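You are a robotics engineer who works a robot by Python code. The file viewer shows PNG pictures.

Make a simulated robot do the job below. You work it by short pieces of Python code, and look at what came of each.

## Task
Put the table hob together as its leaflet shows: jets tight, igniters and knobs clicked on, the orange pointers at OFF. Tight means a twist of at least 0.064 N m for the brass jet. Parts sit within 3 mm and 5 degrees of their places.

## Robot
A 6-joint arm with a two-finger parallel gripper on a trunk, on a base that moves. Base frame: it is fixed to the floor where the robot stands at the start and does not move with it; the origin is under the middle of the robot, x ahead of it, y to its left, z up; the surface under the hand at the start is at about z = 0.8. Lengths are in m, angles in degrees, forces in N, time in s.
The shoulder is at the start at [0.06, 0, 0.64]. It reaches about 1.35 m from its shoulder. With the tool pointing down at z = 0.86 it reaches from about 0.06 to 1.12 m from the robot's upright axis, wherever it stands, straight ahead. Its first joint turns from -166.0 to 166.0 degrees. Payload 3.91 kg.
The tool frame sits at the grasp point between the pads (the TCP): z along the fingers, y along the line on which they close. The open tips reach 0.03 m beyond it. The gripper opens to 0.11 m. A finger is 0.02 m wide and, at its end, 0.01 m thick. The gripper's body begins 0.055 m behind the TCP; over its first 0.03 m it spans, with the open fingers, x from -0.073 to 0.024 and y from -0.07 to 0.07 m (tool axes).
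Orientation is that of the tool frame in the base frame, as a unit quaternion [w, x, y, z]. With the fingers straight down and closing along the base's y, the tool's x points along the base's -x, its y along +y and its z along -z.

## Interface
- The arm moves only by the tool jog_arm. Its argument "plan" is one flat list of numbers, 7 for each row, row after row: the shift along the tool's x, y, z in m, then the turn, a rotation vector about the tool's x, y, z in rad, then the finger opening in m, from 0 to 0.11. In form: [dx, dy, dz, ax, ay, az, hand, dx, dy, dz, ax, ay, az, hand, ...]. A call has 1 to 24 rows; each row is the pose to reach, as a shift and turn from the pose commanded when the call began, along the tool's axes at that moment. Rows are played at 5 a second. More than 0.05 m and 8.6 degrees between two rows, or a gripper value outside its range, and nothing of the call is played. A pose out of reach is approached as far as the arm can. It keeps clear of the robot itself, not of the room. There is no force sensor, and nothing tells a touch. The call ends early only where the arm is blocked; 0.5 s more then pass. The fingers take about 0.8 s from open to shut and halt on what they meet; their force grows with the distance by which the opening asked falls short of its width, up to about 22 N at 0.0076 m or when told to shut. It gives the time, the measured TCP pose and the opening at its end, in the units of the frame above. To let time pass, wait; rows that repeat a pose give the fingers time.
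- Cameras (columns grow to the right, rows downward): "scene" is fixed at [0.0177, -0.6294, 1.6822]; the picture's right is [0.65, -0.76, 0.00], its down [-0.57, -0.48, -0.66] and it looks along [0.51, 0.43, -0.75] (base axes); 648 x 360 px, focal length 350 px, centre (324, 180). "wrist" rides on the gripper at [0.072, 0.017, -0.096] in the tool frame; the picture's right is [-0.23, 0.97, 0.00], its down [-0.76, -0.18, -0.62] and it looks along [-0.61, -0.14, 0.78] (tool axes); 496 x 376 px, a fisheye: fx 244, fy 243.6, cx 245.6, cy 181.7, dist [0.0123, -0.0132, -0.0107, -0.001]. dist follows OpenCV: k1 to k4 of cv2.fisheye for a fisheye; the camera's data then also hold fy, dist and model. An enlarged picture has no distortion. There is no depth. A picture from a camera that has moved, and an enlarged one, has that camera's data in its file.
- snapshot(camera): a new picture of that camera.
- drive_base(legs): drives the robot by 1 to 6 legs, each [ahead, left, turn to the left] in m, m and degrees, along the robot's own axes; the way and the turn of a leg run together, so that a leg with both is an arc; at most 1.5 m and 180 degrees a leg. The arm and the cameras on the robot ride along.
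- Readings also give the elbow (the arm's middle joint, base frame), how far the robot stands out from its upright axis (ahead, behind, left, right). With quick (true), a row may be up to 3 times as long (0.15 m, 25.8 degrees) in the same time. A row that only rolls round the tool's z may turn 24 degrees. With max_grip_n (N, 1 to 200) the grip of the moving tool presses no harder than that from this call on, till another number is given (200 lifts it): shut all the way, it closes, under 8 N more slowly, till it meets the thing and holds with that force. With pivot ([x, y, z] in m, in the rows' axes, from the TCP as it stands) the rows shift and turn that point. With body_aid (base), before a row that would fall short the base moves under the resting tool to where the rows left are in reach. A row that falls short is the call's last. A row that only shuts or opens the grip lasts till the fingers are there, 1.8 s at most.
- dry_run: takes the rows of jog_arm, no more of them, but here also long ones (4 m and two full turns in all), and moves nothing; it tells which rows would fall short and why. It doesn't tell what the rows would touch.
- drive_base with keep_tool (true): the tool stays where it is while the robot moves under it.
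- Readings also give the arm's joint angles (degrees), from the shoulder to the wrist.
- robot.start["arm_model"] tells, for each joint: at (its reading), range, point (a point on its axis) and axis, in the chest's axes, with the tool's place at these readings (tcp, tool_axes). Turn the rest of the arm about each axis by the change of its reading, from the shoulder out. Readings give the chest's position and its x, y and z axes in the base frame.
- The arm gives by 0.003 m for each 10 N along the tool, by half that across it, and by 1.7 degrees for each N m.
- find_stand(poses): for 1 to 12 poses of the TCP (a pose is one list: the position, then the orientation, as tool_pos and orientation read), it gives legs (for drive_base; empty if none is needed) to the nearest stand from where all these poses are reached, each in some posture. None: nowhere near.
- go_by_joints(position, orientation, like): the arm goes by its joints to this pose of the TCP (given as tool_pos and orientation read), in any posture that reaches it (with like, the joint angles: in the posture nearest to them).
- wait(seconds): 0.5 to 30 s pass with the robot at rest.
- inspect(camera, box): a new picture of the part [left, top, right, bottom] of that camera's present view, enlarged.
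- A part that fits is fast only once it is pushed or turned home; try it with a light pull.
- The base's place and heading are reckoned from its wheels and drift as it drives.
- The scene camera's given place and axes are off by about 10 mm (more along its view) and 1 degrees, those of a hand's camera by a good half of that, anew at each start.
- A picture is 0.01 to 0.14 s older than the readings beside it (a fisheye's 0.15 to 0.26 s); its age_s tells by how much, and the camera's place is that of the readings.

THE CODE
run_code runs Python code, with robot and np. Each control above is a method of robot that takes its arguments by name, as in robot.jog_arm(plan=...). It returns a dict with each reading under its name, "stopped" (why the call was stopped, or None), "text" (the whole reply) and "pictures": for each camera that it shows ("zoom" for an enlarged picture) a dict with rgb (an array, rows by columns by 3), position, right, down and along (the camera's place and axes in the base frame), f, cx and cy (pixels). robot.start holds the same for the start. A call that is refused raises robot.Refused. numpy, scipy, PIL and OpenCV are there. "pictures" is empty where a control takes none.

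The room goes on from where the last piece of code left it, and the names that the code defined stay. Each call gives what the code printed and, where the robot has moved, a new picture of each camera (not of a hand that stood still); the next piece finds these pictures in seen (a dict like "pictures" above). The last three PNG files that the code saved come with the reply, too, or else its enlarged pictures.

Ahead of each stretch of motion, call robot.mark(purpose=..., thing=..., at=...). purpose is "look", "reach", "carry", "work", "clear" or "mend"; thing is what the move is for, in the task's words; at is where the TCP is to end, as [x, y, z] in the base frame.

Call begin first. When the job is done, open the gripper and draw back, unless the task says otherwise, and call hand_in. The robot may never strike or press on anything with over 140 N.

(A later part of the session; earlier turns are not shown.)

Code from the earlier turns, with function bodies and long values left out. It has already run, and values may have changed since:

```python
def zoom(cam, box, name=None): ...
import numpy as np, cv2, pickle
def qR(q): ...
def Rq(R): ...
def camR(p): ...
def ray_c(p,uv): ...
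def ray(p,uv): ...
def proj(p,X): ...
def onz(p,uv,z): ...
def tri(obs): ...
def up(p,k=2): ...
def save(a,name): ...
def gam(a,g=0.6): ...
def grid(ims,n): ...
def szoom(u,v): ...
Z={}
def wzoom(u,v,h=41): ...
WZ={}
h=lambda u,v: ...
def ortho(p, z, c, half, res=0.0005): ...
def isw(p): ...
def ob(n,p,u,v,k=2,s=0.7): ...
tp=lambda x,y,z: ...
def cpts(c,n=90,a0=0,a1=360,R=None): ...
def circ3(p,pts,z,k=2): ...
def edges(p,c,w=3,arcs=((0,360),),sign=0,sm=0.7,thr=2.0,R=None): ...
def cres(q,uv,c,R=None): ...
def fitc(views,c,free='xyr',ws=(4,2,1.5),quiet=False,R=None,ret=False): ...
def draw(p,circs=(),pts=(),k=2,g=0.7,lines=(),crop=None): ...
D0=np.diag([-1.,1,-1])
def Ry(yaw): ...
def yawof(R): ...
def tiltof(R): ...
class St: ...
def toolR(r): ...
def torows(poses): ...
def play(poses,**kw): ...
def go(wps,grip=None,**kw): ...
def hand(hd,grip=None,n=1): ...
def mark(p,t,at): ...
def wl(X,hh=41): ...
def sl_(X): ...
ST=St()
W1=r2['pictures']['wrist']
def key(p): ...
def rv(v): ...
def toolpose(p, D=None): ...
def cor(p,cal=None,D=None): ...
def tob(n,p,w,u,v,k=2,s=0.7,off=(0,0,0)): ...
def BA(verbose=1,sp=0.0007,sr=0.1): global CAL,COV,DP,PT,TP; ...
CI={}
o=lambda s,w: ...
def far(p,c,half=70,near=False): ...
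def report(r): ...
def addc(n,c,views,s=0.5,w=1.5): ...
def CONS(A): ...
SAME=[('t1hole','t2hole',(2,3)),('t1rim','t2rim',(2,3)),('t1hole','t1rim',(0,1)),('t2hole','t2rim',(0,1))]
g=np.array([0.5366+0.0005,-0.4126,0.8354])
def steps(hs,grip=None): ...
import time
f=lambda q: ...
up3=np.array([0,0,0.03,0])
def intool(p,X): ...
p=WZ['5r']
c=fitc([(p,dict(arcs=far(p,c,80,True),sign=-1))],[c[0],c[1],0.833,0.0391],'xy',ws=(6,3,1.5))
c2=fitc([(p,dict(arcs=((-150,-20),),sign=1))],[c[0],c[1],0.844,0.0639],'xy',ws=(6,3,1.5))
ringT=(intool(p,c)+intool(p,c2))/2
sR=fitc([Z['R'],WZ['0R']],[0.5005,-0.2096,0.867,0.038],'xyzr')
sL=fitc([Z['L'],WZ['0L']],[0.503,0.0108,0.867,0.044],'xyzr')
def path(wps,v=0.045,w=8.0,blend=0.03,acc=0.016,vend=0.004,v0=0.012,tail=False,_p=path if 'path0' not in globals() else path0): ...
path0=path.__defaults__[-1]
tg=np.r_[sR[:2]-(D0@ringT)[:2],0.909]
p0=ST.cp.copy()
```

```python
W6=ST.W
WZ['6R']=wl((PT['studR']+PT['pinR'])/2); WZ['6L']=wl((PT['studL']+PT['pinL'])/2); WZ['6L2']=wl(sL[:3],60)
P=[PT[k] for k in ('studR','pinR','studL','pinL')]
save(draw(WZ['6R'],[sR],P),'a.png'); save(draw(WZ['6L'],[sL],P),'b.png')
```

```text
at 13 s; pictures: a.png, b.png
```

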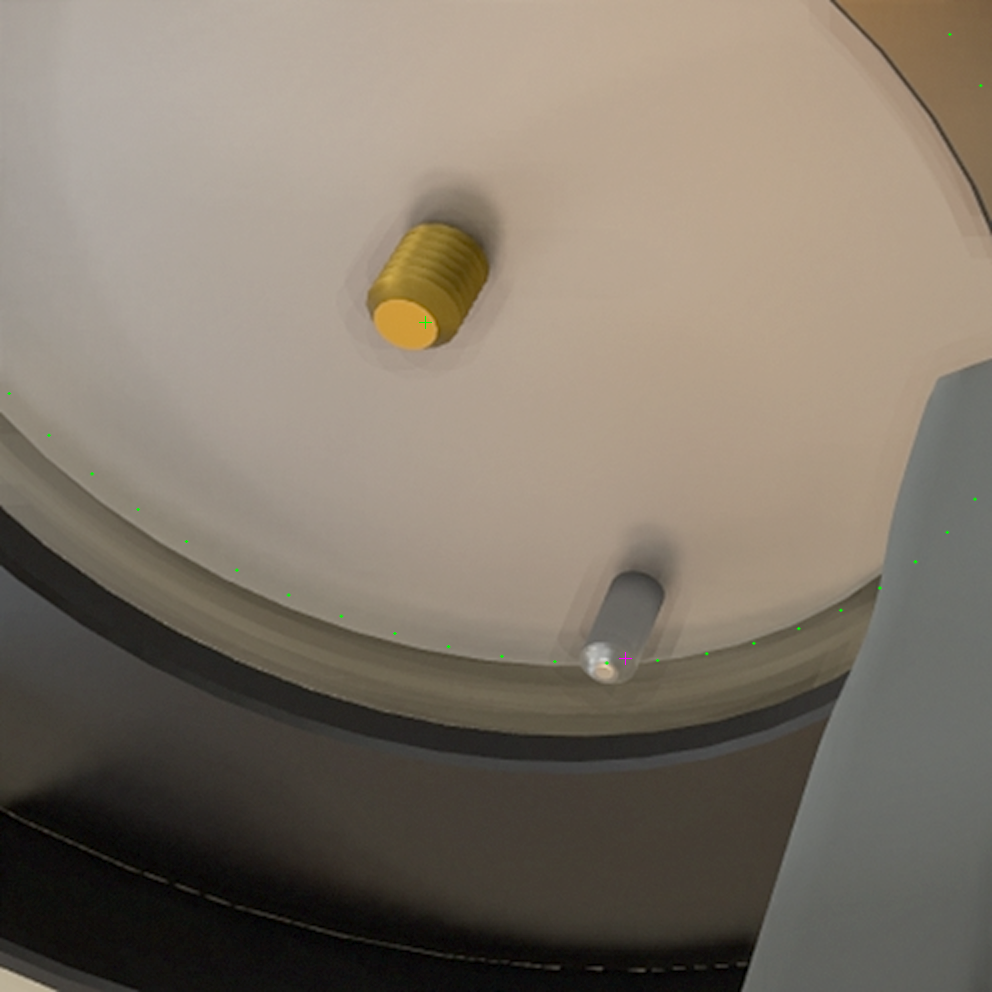

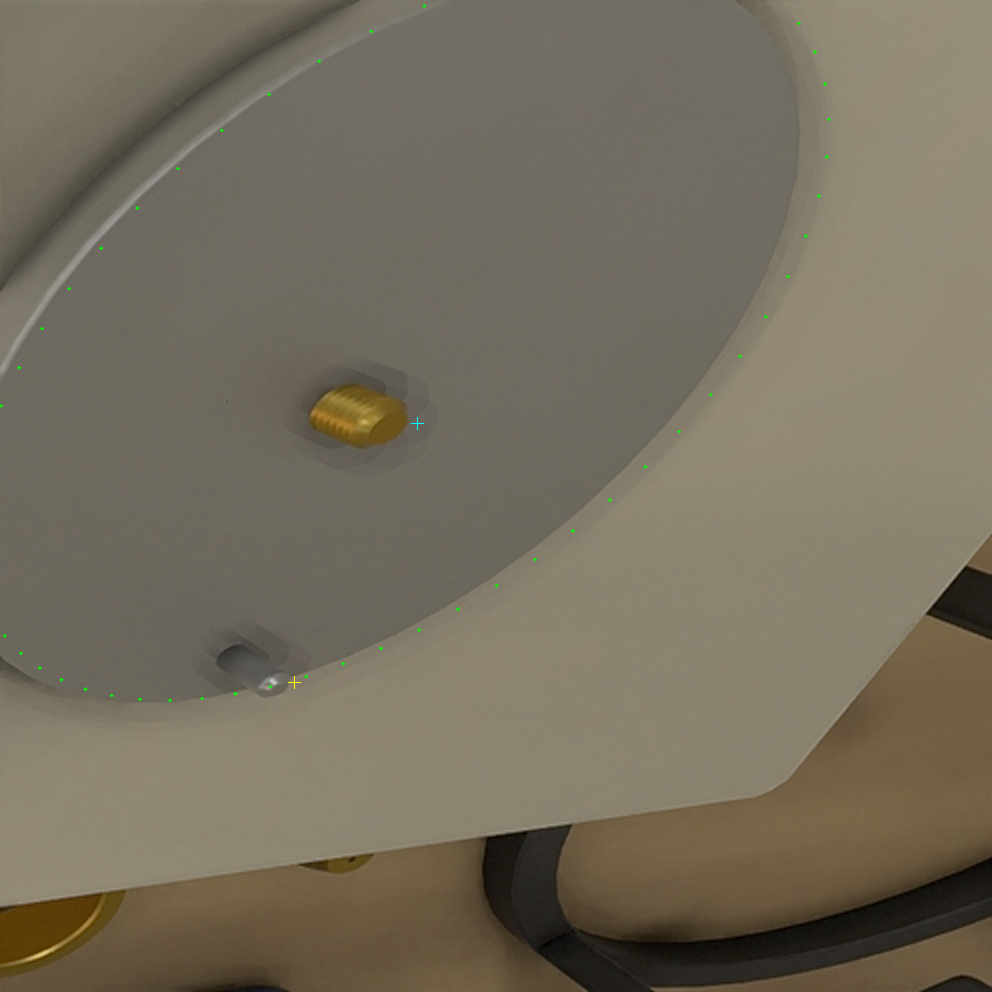

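```python
ob('studR',WZ['6R'],406,324); ob('pinR',WZ['6R'],604,672); ob('studL',WZ['6L'],387,429); ob('pinL',WZ['6L'],275,686)
tob('s-1',Z['R6'],W6,468,71); tob('s-2',Z['R6'],W6,537,115)
SIGK={key(W1):0.0015}
src=open('lib5.py').read().replace("[D[k]/sk for k in keys]","[D[k]/sk/np.r_[1,1,1,[SIGK.get(k,sp)/sp]*3] for k in keys]")
open('lib5.py','w').write(src); exec(src)
BA(0)
addc('seatR',fitc([(p,dict(arcs=far(p,sR,85))) for p in (Z['R'],WZ['0R'],WZ['6R'])]+[(WZ['0R'],{})],sR,'xyzr'),[(Z['R'],dict(arcs=far(Z['R'],sR,85))),(WZ['0R'],{}),(WZ['6r'],dict(arcs=((-100,10),)))])
addc('seatL',fitc([(p,dict(arcs=far(p,sL,85))) for p in (Z['L'],WZ['0L'],WZ['6L2'])],sL,'xyzr'),[(p,dict(arcs=far(p,sL,85))) for p in (Z['L'],WZ['0L'],WZ['6L2'])])
BA(1)
```

```text
cost 32.9 n 476
scene rot [ 0.3705  0.3428 -0.1815] t [-5.3567 -3.3265  5.5137]
wrist rot [ 0.3795  0.0222 -0.2413] +- [0.1679 0.0973 0.0911] t [ 2.3636 11.0069 -4.5211] +- [0.5579 0.1895 0.7373]
pose 0 [ 0.   -0.04 -0.01] [-0.66 -0.51 -0.58]
pose 1 [0.11 0.02 0.02] [-0.2   0.96  0.29]
pose 2 [-0.17  0.01 -0.11] [ 0.13 -0.27 -0.05]
pose 3 [0.16 0.02 0.04] [ 0.91 -0.29  0.26]
f+n s [-1.2  0.6] [-0.54  0.26]
f+n s [1.2 1.3] [0.55 0.62]
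f+f w0 [ -0.7 -11.3] [-0.09 -1.47]
[ 0.5009 -0.2102  0.8668  0.0379] n 238 med px 0.18 inl 0.91
[0.5034 0.0099 0.8672 0.0437] n 144 med px 0.11 inl 0.98
cost 36.0 n 670
scene rot [ 0.3709  0.3607 -0.1855] t [-5.6657 -3.2677  5.5142]
wrist rot [ 0.3466  0.0143 -0.2463] +- [0.1486 0.0958 0.0894] t [ 2.4299 11.0351 -4.4691] +- [0.5257 0.1862 0.7302]
pose 0 [ 0.   -0.02 -0.01] [-0.7  -0.48 -0.61]
pose 1 [ 0.08 -0.01  0.03] [-0.14  0.98  0.29]
pose 2 [-0.17  0.02 -0.12] [ 0.09 -0.29 -0.04]
pose 3 [0.16 0.02 0.04] [ 0.89 -0.33  0.29]
studR [ 0.5008 -0.2102  0.8755] [0.6 0.5 0.8]
pinR [ 0.5313 -0.2108  0.876 ] [0.6 0.5 0.9]
studL [0.5033 0.0097 0.8755] [0.8 0.9 0.9]
pinL [0.5397 0.009  0.8759] [0.9 1.  0.9]
jet1 [0.6463 0.1017 0.8144] [1.4 1.8 2. ]
ign1 [ 0.6433 -0.0333  0.8313] [1.1 1.1 1.7]
discR [ 0.5378 -0.3662  0.808 ] [0.7 0.5 0.9]
knobA [ 0.6259 -0.4064  0.8277] [0.7 0.6 0.9]
knobB [ 0.6452 -0.1717  0.8277] [0.8 0.7 0.9]
tubeR [ 0.6398 -0.2691  0.8254] [0.7 0.6 0.9]
ign2 [0.7724 0.1513 0.8313] [1.8 2.  1.7]
tubeL [0.7083 0.3476 0.8254] [1.6 2.1 1. ]
lfR [ 0.6831 -0.4381  0.8054] [0.9 0.8 1.1]
lfL [ 0.7174 -0.0195  0.8054] [1.1 1.  1.1]
s+1 [ 0.0232  0.0252 -0.0642] [0.4 0.1 0.7]
s+2 [ 0.0232  0.0459 -0.0642] [0.4 0.2 0.7]
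s-1 [ 0.0232 -0.0252 -0.0642] [0.4 0.1 0.7]
s-2 [ 0.0232 -0.0459 -0.0642] [0.4 0.2 0.7]
f+n [0.0096 0.001  0.03  ] [0.2 0.2 0.4]
f+f [-0.0096  0.0009  0.03  ] [0.2 0.2 0.4]
f-n [ 0.0096 -0.001   0.03  ] [0.2 0.2 0.4]
f-f [-0.0096 -0.001   0.03  ] [0.2 0.2 0.4]
t1hole [ 0.5544 -0.519   0.8034  0.0391] [0.8 0.7 0.9 0.1]
t1rim [ 0.5543 -0.519   0.8144  0.0638] [0.8 0.7 0.9 0.3]
t2hole [ 0.5368 -0.4751  0.8034  0.039 ] [0.7 0.6 0.9 0.1]
t2rim [ 0.5368 -0.4751  0.8144  0.0638] [0.7 0.7 0.9 0.3]
seatR [ 0.5008 -0.2102  0.8669  0.0378] [0.6 0.5 0.8 0.1]
seatL [0.5033 0.0097 0.867  0.0439] [0.9 0.9 0.9 0.3]
pinL w0 [ 0.2 -0.9] [ 0.1  -0.55]
f+n s [-1.3  0.5] [-0.57  0.24]
f+n s [1.1 1.3] [0.53 0.61]
f+f w0 [ -0.6 -11.2] [-0.07 -1.46]
at 13 s; pictures: none, as the robot has not moved
```

```python
T,R=toolpose(W6); print(T)
c0=np.r_[T+R@np.array([0.0003,-0.0615,0.0318]),0.0391]
V=[WZ['6r'],Z['R6']]
c=fitc([(p,dict(arcs=far(p,c0,70,True),sign=-1)) for p in V],c0,'xyz'); print('ring-seat mm',(c[:2]-CI['seatR'][:2])*1000)
c1=np.r_[T+R@np.array([0.0003,-0.0615,0.0208]),0.0638]
c2=fitc([(WZ['6r'],dict(arcs=((-140,-40),),sign=1)),(Z['R6'],dict(arcs=((-50,50),),sign=1))],c1,'xyz'); print('ring-seat mm',(c2[:2]-CI['seatR'][:2])*1000)
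for p,n in((Z['R'],'seatR'),(Z['L'],'seatL')):
    s=CI[n]; b=fitc([(p,dict(arcs=far(p,s,50,True),sign=1))],[s[0],s[1],0.860,s[3]+0.0002],'z')
print(tri([(cor(Z['R']),(146/2,429/2)),(cor(WZ['6r']),(0,0))]) if 0 else '')
save(draw(Z['R6'],[c,c2]),'a.png'); save(draw(Z['L'],[b,CI['seatL']]),'b.png')
```

```text
[ 0.5014 -0.1478  0.9089]
[ 0.5012 -0.21    0.8759  0.0391] n 85 med px 0.12 inl 1.00
ring-seat mm [0.436  0.2327]
[ 0.5015 -0.2093  0.8867  0.0638] n 66 med px 0.17 inl 0.98
ring-seat mm [0.6477 0.8705]
[ 0.5008 -0.2102  0.8595  0.0381] n 33 med px 0.12 inl 1.00
[0.5033 0.0097 0.8594 0.0441] n 32 med px 0.13 inl 0.97
at 13 s; pictures: a.png, b.png
```

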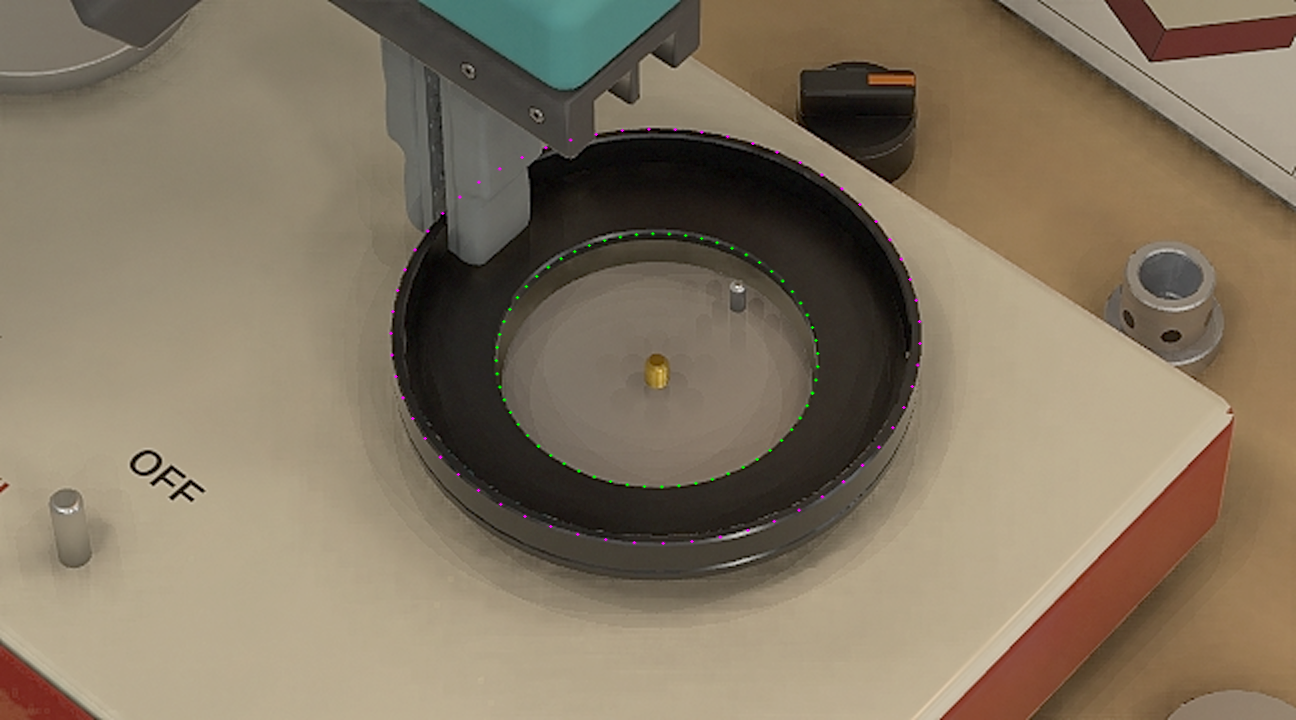

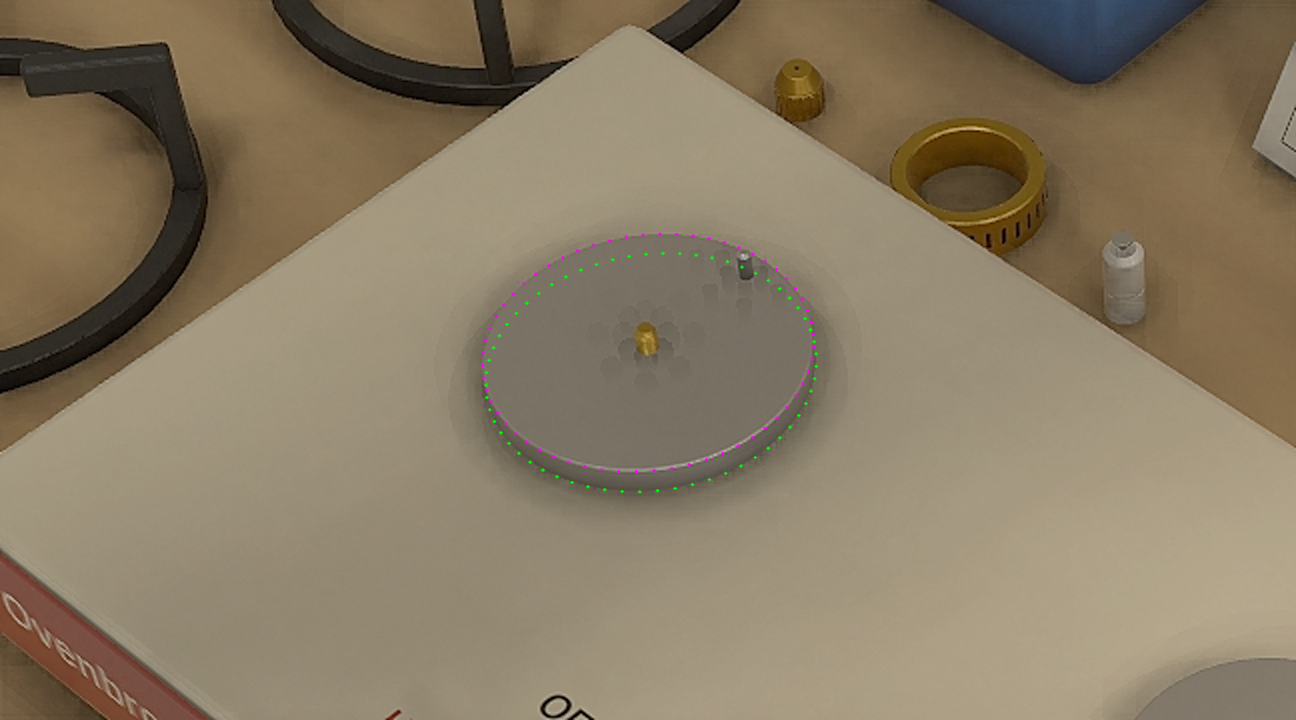

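```python
tg=ST.cp+[-0.0005,-0.0004,-0.0137]
mark('carry','small drip ring',tg)
go([(tg+[0,0,0.009],0),(tg,0)],v=0.006,v0=0.004,vend=0.002,blend=0.002)
mark('clear','small drip ring',tg+[0,0,0.05])
hand(0.0136)
V=[Z['B'],WZ['0g']]
c=circ3(Z['B'],[(860,185),(723,270),(850,343),(986,255)],0.8034)
hL=fitc([(p,dict(arcs=far(p,c,80,True),sign=-1)) for p in V],c,'xyr')
rL=fitc([(p,dict(arcs=far(p,c,80),sign=1)) for p in V],[hL[0],hL[1],0.8144,0.0698],'xyr')
S=lambda k,pts,z:onz(cor(Z[k]),np.array(pts)/2,z)
print('left wall',S('A2',[(75,560),(480,330),(1050,3)],0.8)); print('back wall',S('B',[(905,70),(1090,170)],0.8), onz(cor(WZ['0g']),np.array([(772,672),(10,785)])/2,0.8))
supL=circ3(Z['B'],[(560,383),(272,580),(780,550),(440,700)],0.808); supS=circ3(Z['C'],[(720,158),(424,380),(938,310),(640,505)],0.808); print(supL,supS)
print('box',S('B',[(908,512),(1100,620),(1222,282)],0.84),S('B',[(915,605),(1105,707)],0.8))
save(draw(wl(CI['seatR'][:3],100),[np.r_[CI['seatR'][:2],0.8625,0.0391]]),'a.png')
```

```text
t 13.9 cam-pos [ 0.5006 -0.1497  0.8943] -cmd [ 0.1 -1.1 -1. ] read-cmd [-1.1  0.7 -1.6] yaw 0.12 rot err [-0.04 -0.11  0.12] w 0.0033 j7 -18.8 stopped None
t 14.4 cam-pos [ 0.5009 -0.1494  0.8941] -cmd [ 0.3 -0.7 -1.2] read-cmd [-0.9  1.  -1.7] yaw 0.12 rot err [-0.01 -0.03  0.12] w 0.0133 j7 -18.7 stopped None
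[0.8196 0.2528 0.8034 0.0453] n 105 med px 0.18 inl 0.99
[0.8197 0.2531 0.8144 0.0692] n 106 med px 0.20 inl 1.00
left wall [[0.4508 0.4502 0.8   ]
 [0.6082 0.4474 0.8   ]
 [0.866  0.4443 0.8   ]]
back wall [[0.9154 0.3215 0.8   ]
 [0.9139 0.23   0.8   ]] [[0.9143 0.4447 0.8   ]
 [0.9087 0.1336 0.8   ]]
[0.6446 0.2255 0.808  0.0792] [0.4463 0.2551 0.808  0.0738]
box [[0.7057 0.115  0.84  ]
 [0.7071 0.0368 0.84  ]
 [0.8557 0.1174 0.84  ]] [[0.7073 0.1171 0.8   ]
 [0.711  0.04   0.8   ]]
at 14 s; pictures: scene, wrist, a.png
```

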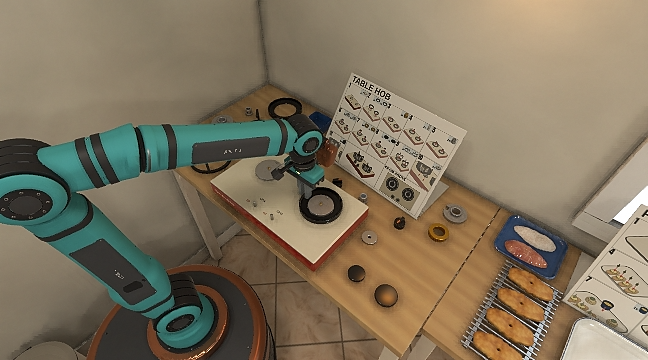

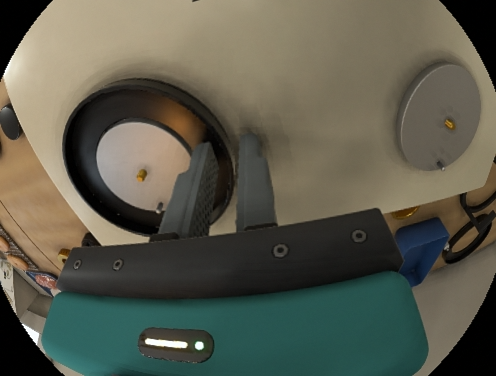

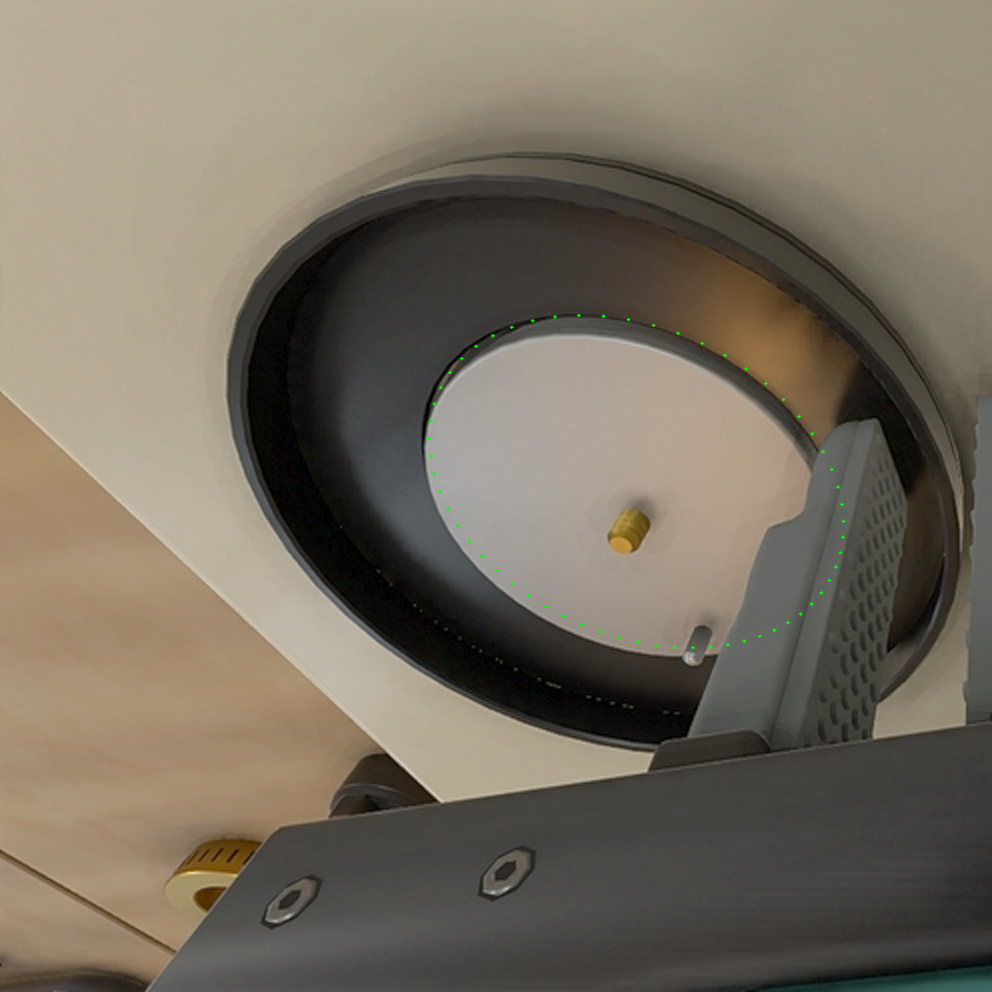

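```python
g=np.array([0.8197-0.0683,0.253,0.835])
mark('reach','large drip ring',g)
p0=ST.cp.copy()
go([(p0+[0,0,0.065],0),(g+[0,0,0.125],90),(g+[0,0,0.03],90)],blend=0.045,tail=True)
W7=ST.W
WZ['7r']=wl(hL[:3],90); WZ['7t']=wl(PT['tubeL']); 
save(draw(WZ['7r'],[hL,rL]),'a.png'); 
Z['g7']=sl_(ST.p+[0,0,0.02]); save(draw(Z['g7']),'b.png')
```

```text
t 19.0 cam-pos [0.7518 0.2526 0.8638] -cmd [ 0.4 -0.4 -1.2] read-cmd [-0.4  0.5 -1.1] yaw 89.83 rot err [ 0.15  0.24 -0.17] w 0.0133 j7 -69.7 stopped None
at 19 s; pictures: scene, wrist, a.png, b.png
```

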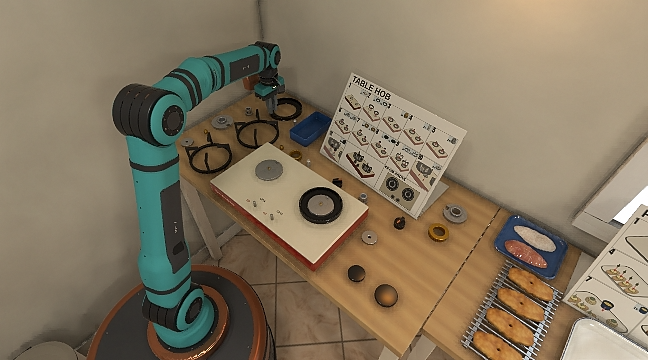

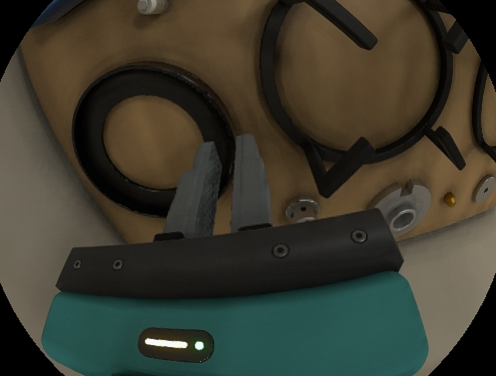

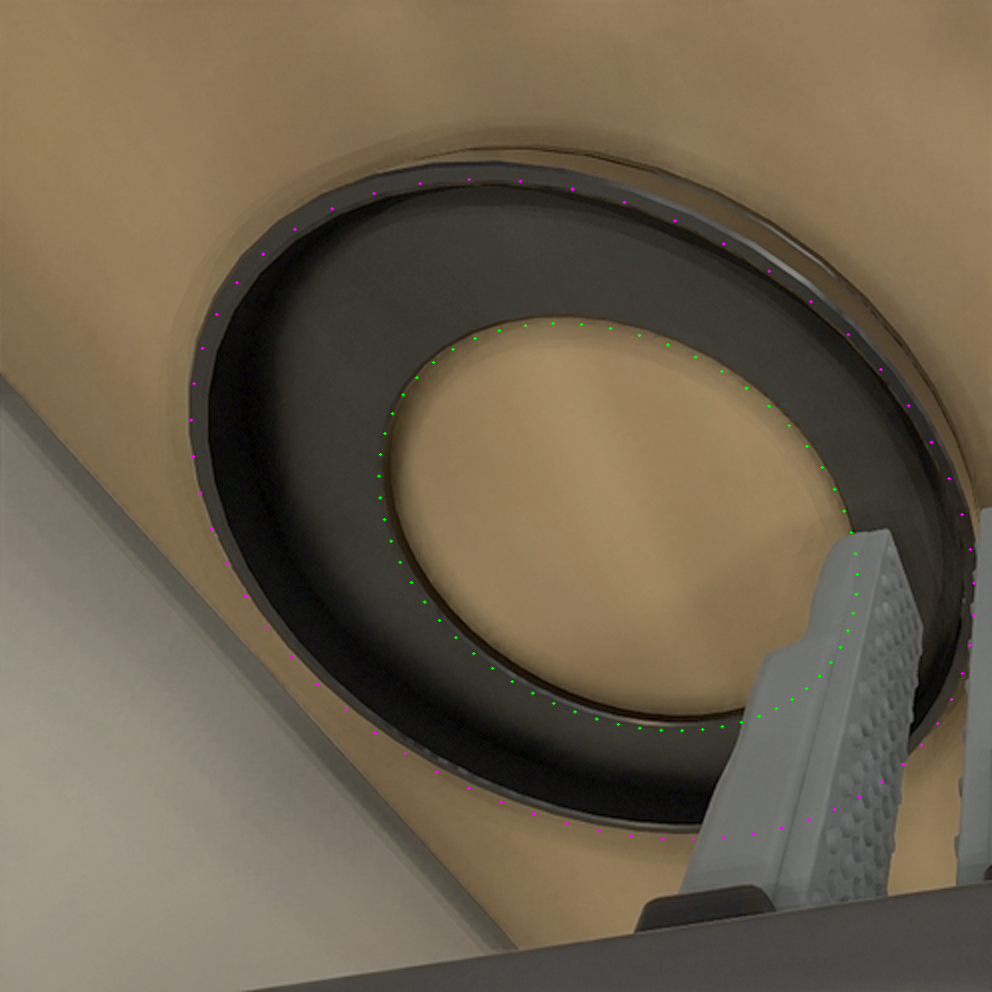

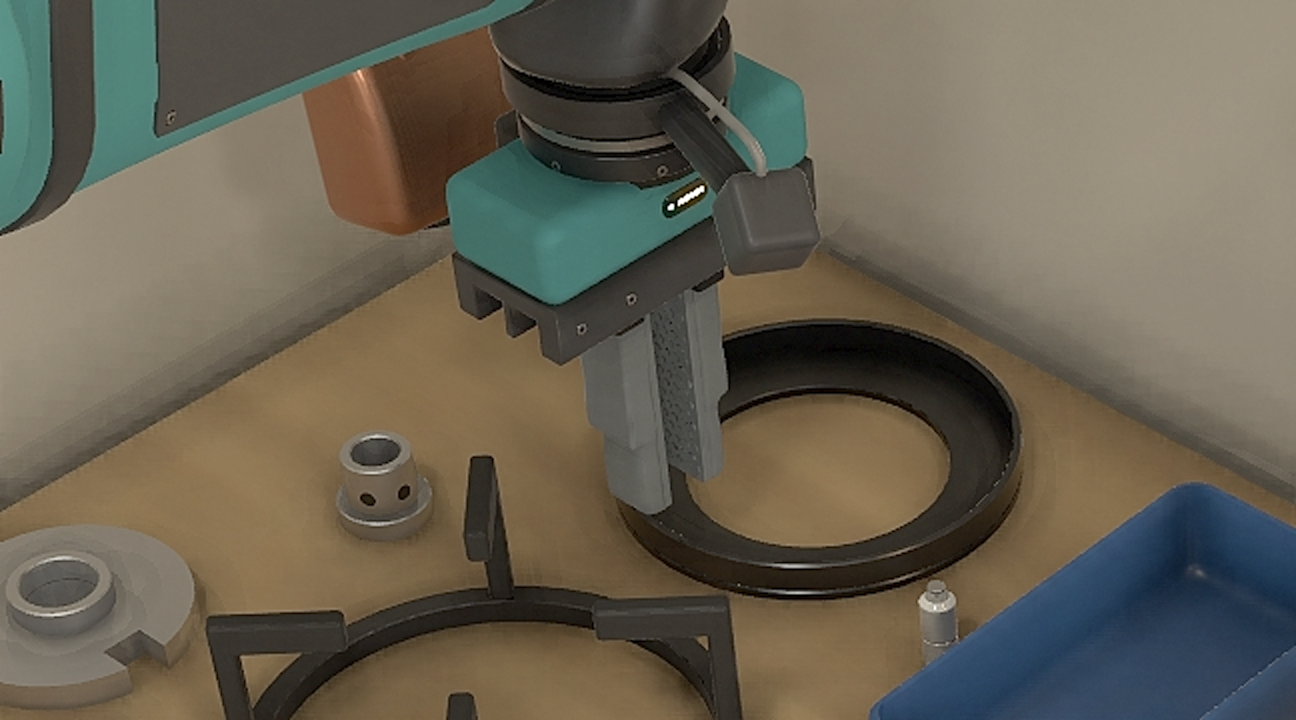

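```python
WZ['7i']=wzoom(153,41); WZ['7j']=wzoom(455,195); WZ['7h']=wzoom(403,205); WZ['7s']=wzoom(356,100,100)
PT['jet2']=onz(cor(Z['A']),np.array([544,297])/2,0.8144)[0]; PT['discL']=onz(cor(Z['A']),np.array([322,440])/2,0.808)[0]; print(PT['jet2'],PT['discL'])
save(draw(WZ['7i'],pts=[PT['ign2']]),'a.png'); save(draw(WZ['7j'],pts=[PT['jet2'],PT['discL']]),'b.png'); save(draw(WZ['7s']),'c.png')
```

```text
[0.5222 0.3847 0.8144] [0.4395 0.3885 0.808 ]
at 19 s; pictures: a.png, b.png, c.png
```

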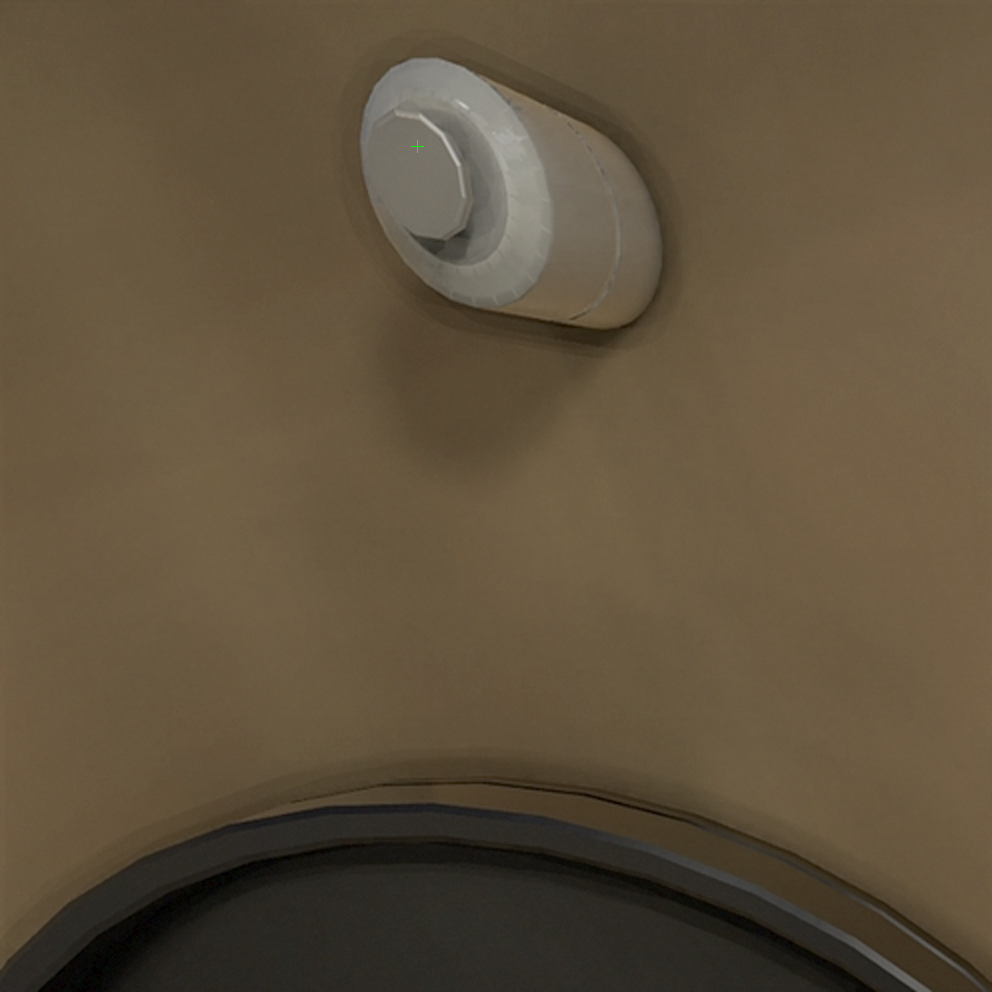

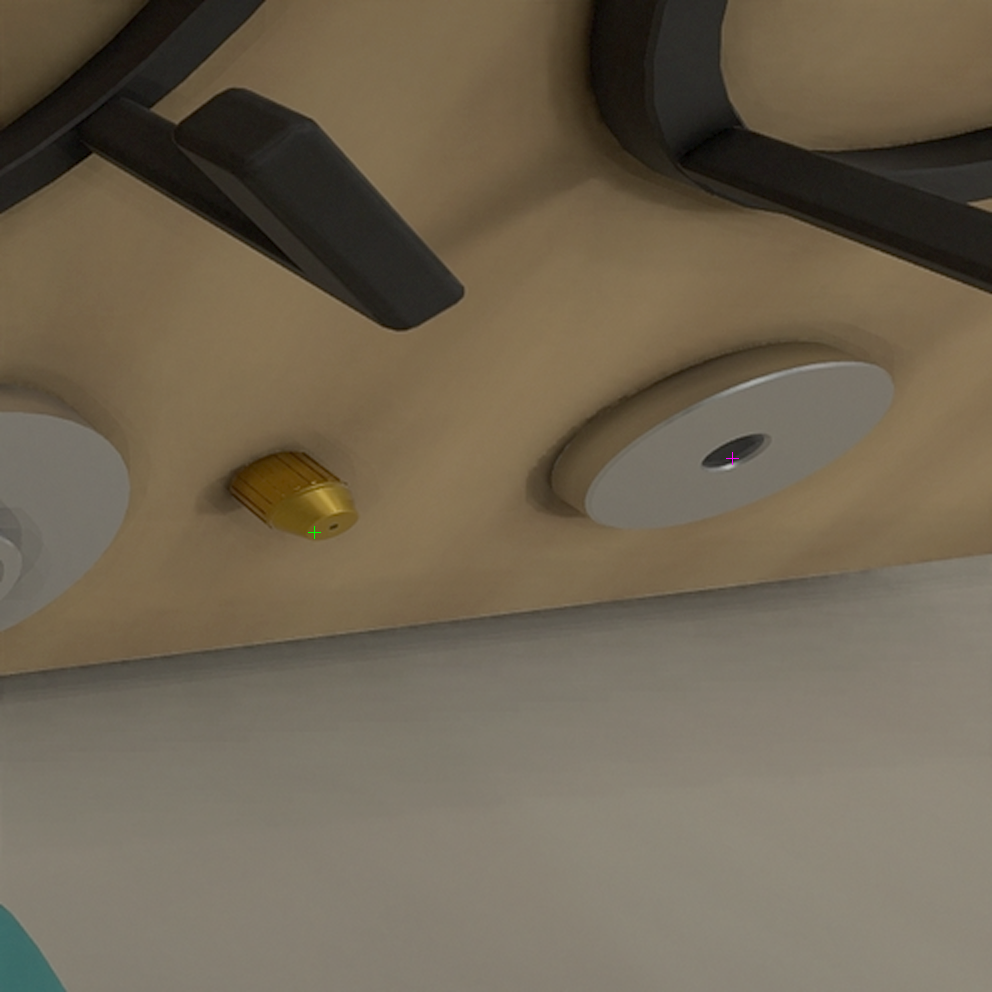

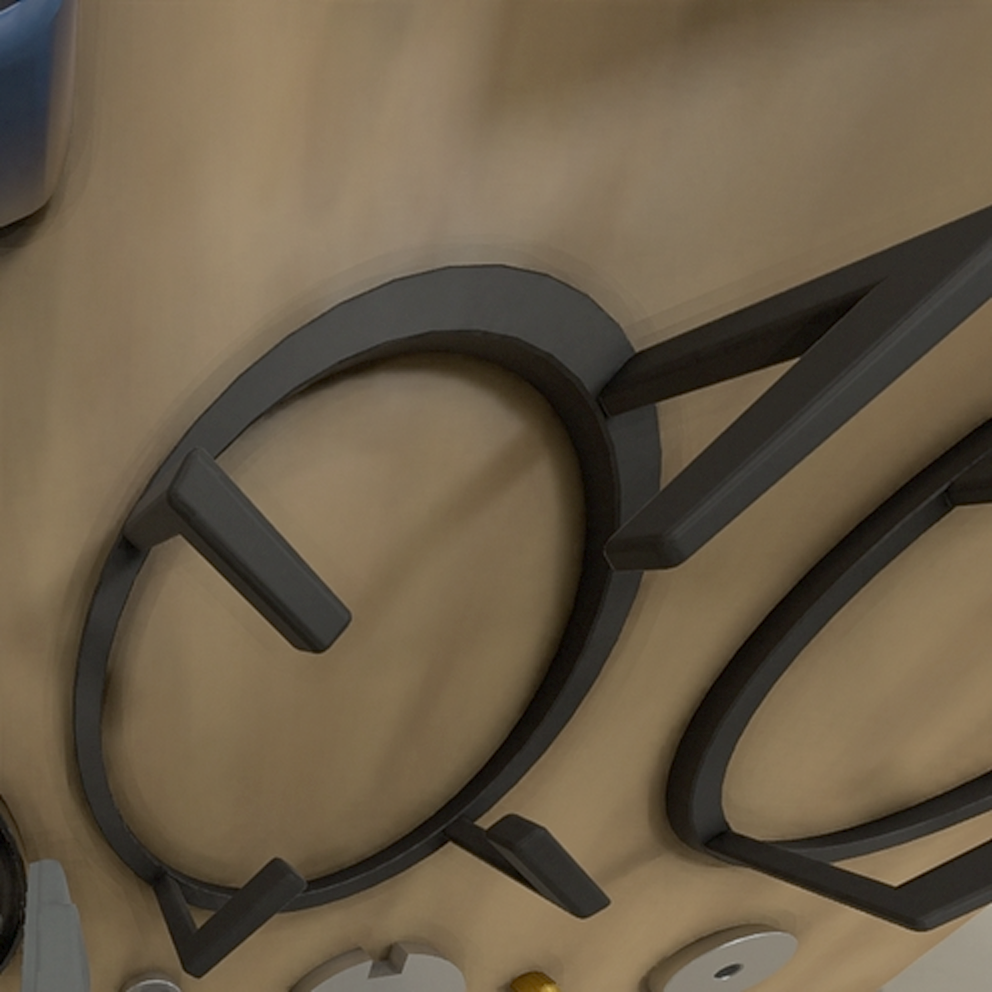

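```python
ob('ign2',WZ['7i'],415,175,2,1.5); ob('jet2',WZ['7j'],333,527); ob('jet2',Z['A'],544,297); ob('discL',WZ['7j'],736,452); ob('discL',Z['A'],322,440)
tob('s+2',Z['g7'],W7,581,329); tob('s+1',Z['g7'],W7,631,299)
c=circ3(WZ['7r'],[(560,317),(700,352),(835,490),(440,350)],0.8034)
c=fitc([(WZ['7r'],dict(arcs=far(WZ['7r'],c,80,True),sign=-1))],c,'xyr')
c2=fitc([(WZ['7r'],dict(arcs=far(WZ['7r'],c,60),sign=1))],[c[0],c[1],0.8144,0.0698],'xyr',ws=(8,4,2))
addc('t3hole',hL,[(p,dict(arcs=far(p,hL,80,True),sign=-1)) for p in (Z['B'],WZ['0g'])]); addc('t3hole',c,[(WZ['7r'],dict(arcs=far(WZ['7r'],c,80,True),sign=-1))])
addc('t3rim',rL,[(p,dict(arcs=far(p,rL,80),sign=1)) for p in (Z['B'],WZ['0g'])]); addc('t3rim',c2,[(WZ['7r'],dict(arcs=far(WZ['7r'],c2,60),sign=1))])
SAME+=[('t1hole','t3hole',(2,)),('t1rim','t3rim',(2,)),('t3hole','t3rim',(0,1))]
BA(1); print(toolpose(W7)[0], ST.cp)
```

```text
[0.8185 0.2512 0.8034 0.0446] n 46 med px 0.11 inl 0.91
[0.8185 0.2514 0.8144 0.0693] n 34 med px 0.05 inl 1.00
cost 41.1 n 876
scene rot [ 0.3694  0.4306 -0.2161] t [-6.8433 -3.0428  5.7355]
wrist rot [ 0.3044 -0.0106 -0.2528] +- [0.09   0.0743 0.0665] t [ 2.439  11.0512 -4.2843] +- [0.3776 0.1564 0.6251]
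pose 0 [-0.02  0.    0.01] [-0.79 -0.34 -0.87]
pose 1 [ 0.08 -0.01  0.03] [-0.16  0.9   0.06]
pose 2 [-0.18  0.02 -0.11] [ 0.04 -0.36 -0.05]
pose 3 [0.15 0.02 0.04] [ 0.86 -0.43  0.29]
pose 4 [ 0.03 -0.02 -0.01] [0.11 0.03 0.43]
studR [ 0.5008 -0.2104  0.8752] [0.5 0.4 0.8]
pinR [ 0.5313 -0.2109  0.8758] [0.5 0.4 0.8]
studL [0.5033 0.0094 0.8752] [0.5 0.6 0.8]
pinL [0.5396 0.0086 0.8757] [0.5 0.6 0.8]
jet1 [0.6455 0.1    0.8158] [0.6 0.7 0.9]
ign1 [ 0.6438 -0.033   0.8298] [0.6 0.5 0.9]
discR [ 0.5379 -0.3664  0.8078] [0.6 0.5 0.8]
knobA [ 0.6259 -0.4066  0.8276] [0.7 0.6 0.8]
knobB [ 0.6452 -0.1719  0.8276] [0.6 0.4 0.8]
tubeR [ 0.6398 -0.2692  0.8252] [0.6 0.5 0.9]
ign2 [0.7739 0.1522 0.8298] [0.7 0.6 0.9]
tubeL [0.7081 0.3466 0.8252] [0.9 1.1 0.9]
lfR [ 0.6832 -0.4383  0.8053] [0.8 0.7 1. ]
lfL [ 0.7173 -0.0199  0.8053] [0.7 0.6 1.1]
jet2 [0.5212 0.3821 0.8158] [0.8 0.9 0.9]
discL [0.4394 0.3874 0.8078] [0.9 1.  0.8]
s+1 [ 0.0233  0.0252 -0.0641] [0.4 0.1 0.6]
s+2 [ 0.0233  0.0459 -0.0641] [0.4 0.1 0.6]
s-1 [ 0.0233 -0.0252 -0.0641] [0.4 0.1 0.6]
s-2 [ 0.0233 -0.0459 -0.0641] [0.4 0.1 0.6]
f+n [0.0096 0.001  0.03  ] [0.2 0.1 0.4]
f+f [-0.0096  0.001   0.03  ] [0.2 0.2 0.4]
f-n [ 0.0096 -0.001   0.03  ] [0.2 0.1 0.4]
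f-f [-0.0096 -0.001   0.03  ] [0.2 0.2 0.4]
t1hole [ 0.5544 -0.5192  0.8032  0.0391] [0.7 0.7 0.8 0.1]
t1rim [ 0.5544 -0.5192  0.8144  0.0637] [0.7 0.7 0.8 0.2]
t2hole [ 0.5368 -0.4753  0.8032  0.039 ] [0.7 0.6 0.8 0.1]
t2rim [ 0.5368 -0.4753  0.8144  0.0638] [0.7 0.6 0.8 0.2]
seatR [ 0.5008 -0.2104  0.8667  0.0378] [0.5 0.4 0.8 0.1]
seatL [0.5033 0.0094 0.8667 0.0439] [0.5 0.6 0.8 0.2]
t3hole [0.8193 0.2519 0.8032 0.0451] [0.8 0.8 0.8 0.3]
t3rim [0.8193 0.252  0.8144 0.0693] [0.8 0.8 0.8 0.4]
pinL w0 [ 0.2 -0.9] [ 0.1  -0.55]
ign2 w0 [0.3 1.4] [0.28 1.45]
f+n s [-1.4  0.4] [-0.63  0.18]
f+n s [1.  1.2] [0.49 0.55]
f+f w0 [  0.4 -11.3] [ 0.05 -1.47]
f+f s [-1.2 -1. ] [-0.53 -0.44]
[0.7519 0.2526 0.8642] [0.7514 0.253  0.865 ]
at 19 s; pictures: none, as the robot has not moved
```

```python
g=np.array([0.7508,0.2524,0.8355])
mark('reach','large drip ring',g)
go([(g+[0,0,0.015],90),(g,90)],v=0.012,v0=0.006,vend=0.003,blend=0.005)
steps([0.0074,0.0043,0.0012])
W8=ST.W
WZ['8r']=wl(hL[:3],95); WZ['8a']=wl(g+[0,0,-0.025])
save(grid([draw(WZ['8a'],[CI['t3rim'],CI['t3hole']],k=1.3),draw(WZ['8r'],[CI['t3rim'],CI['t3hole']],k=1.3)],2),'a.png')
p=WZ['8r']; c=CI['t3hole'].copy()
c=fitc([(p,dict(arcs=far(p,c,80,True),sign=-1))],c,'xy',ws=(8,3,1.5)); print(intool(p,c))
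```

```text
t 19.9 cam-pos [0.7512 0.2519 0.8353] -cmd [ 0.4 -0.5 -0.2] read-cmd [0.6 0.2 0.3] yaw 89.91 rot err [ 0.12  0.25 -0.09] w 0.0133 j7 -69.8 stopped None
t 21.1 cam-pos [0.7514 0.2521 0.8353] -cmd [ 0.6 -0.3 -0.2] read-cmd [0.7 0.4 0.3] yaw 89.86 rot err [ 0.03  0.31 -0.14] w 0.003 j7 -69.7 stopped None
[0.8189 0.2518 0.8032 0.0451] n 42 med px 0.13 inl 0.98
[ 0.0002 -0.0677  0.0317]
at 21 s; pictures: scene, wrist, a.png
```

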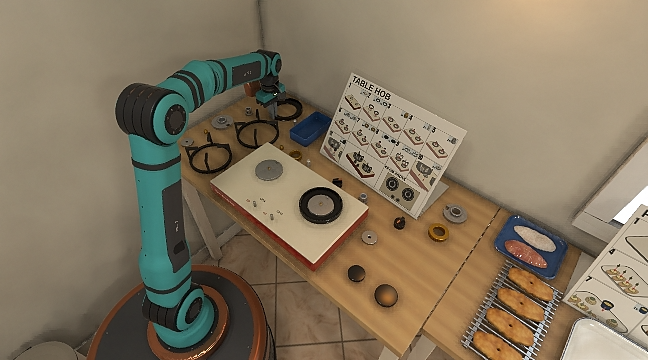

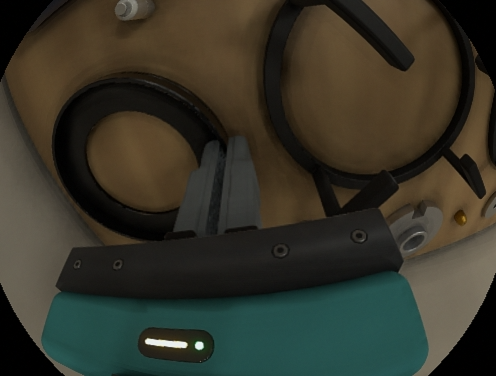

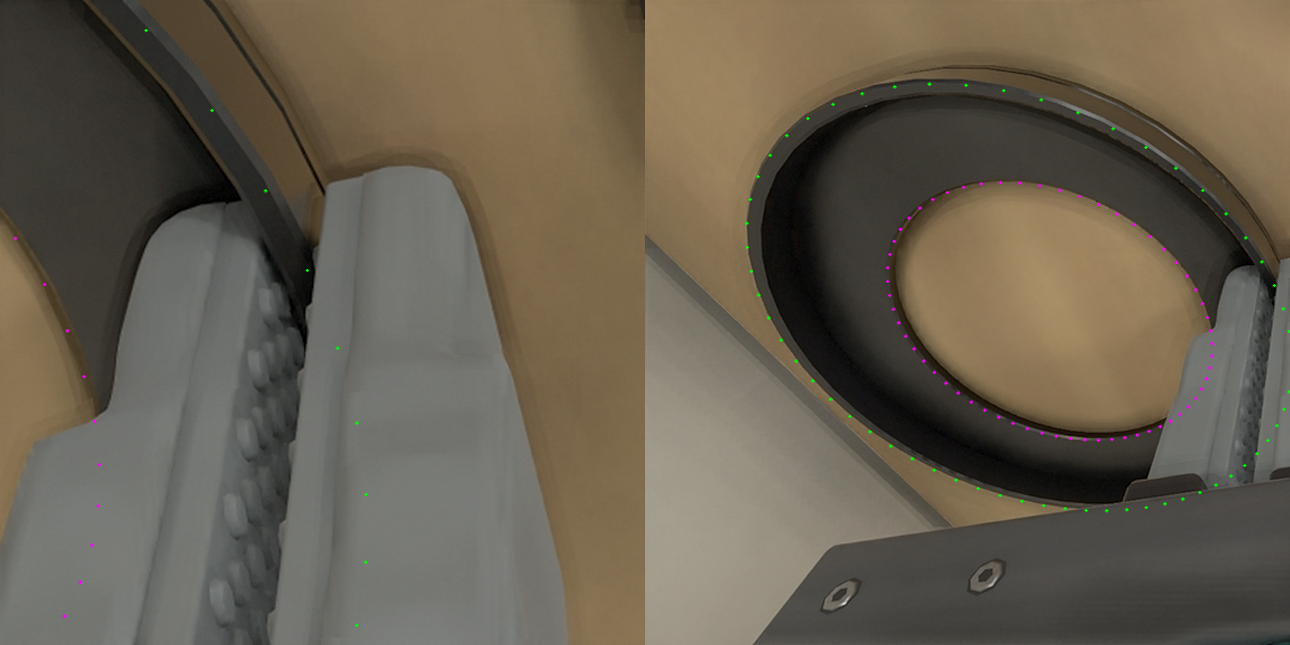

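```python
ringT=np.array([0.0002,-0.0677,0.0317])
tg=np.r_[CI['seatL'][:2]-(Ry(90)@ringT)[:2],0.909]; print(tg)
mark('carry','large drip ring',tg-[0,0,0.0137])
p0=ST.cp.copy()
go([(p0+[0,0,0.11],90),(tg+[0,0,0.036],90),(tg,90)],v=0.038,acc=0.01,v0=0.005,tail=True)
W9=ST.W
WZ['9r']=wl(CI['seatL'][:3],105); Z['L9']=szoom(266,170); WZ['9L']=wl((PT['studL']+PT['pinL'])/2)
P=[PT[k] for k in ('studR','pinR','studL','pinL')]
save(draw(WZ['9r'],[CI['seatL']]),'a.png'); save(draw(Z['L9'],[CI['seatL']]),'b.png'); save(draw(WZ['9L'],[CI['seatL']],P),'c.png')
```

```text
[0.4356 0.0096 0.909 ]
t 26.1 cam-pos [0.4361 0.0095 0.9082] -cmd [ 0.5 -0.1 -0.8] read-cmd [-1.2  1.  -0.5] yaw 89.93 rot err [-0.11  0.05 -0.07] w 0.003 j7 -88.3 stopped None
at 26 s; pictures: scene, wrist, a.png, b.png, c.png
```

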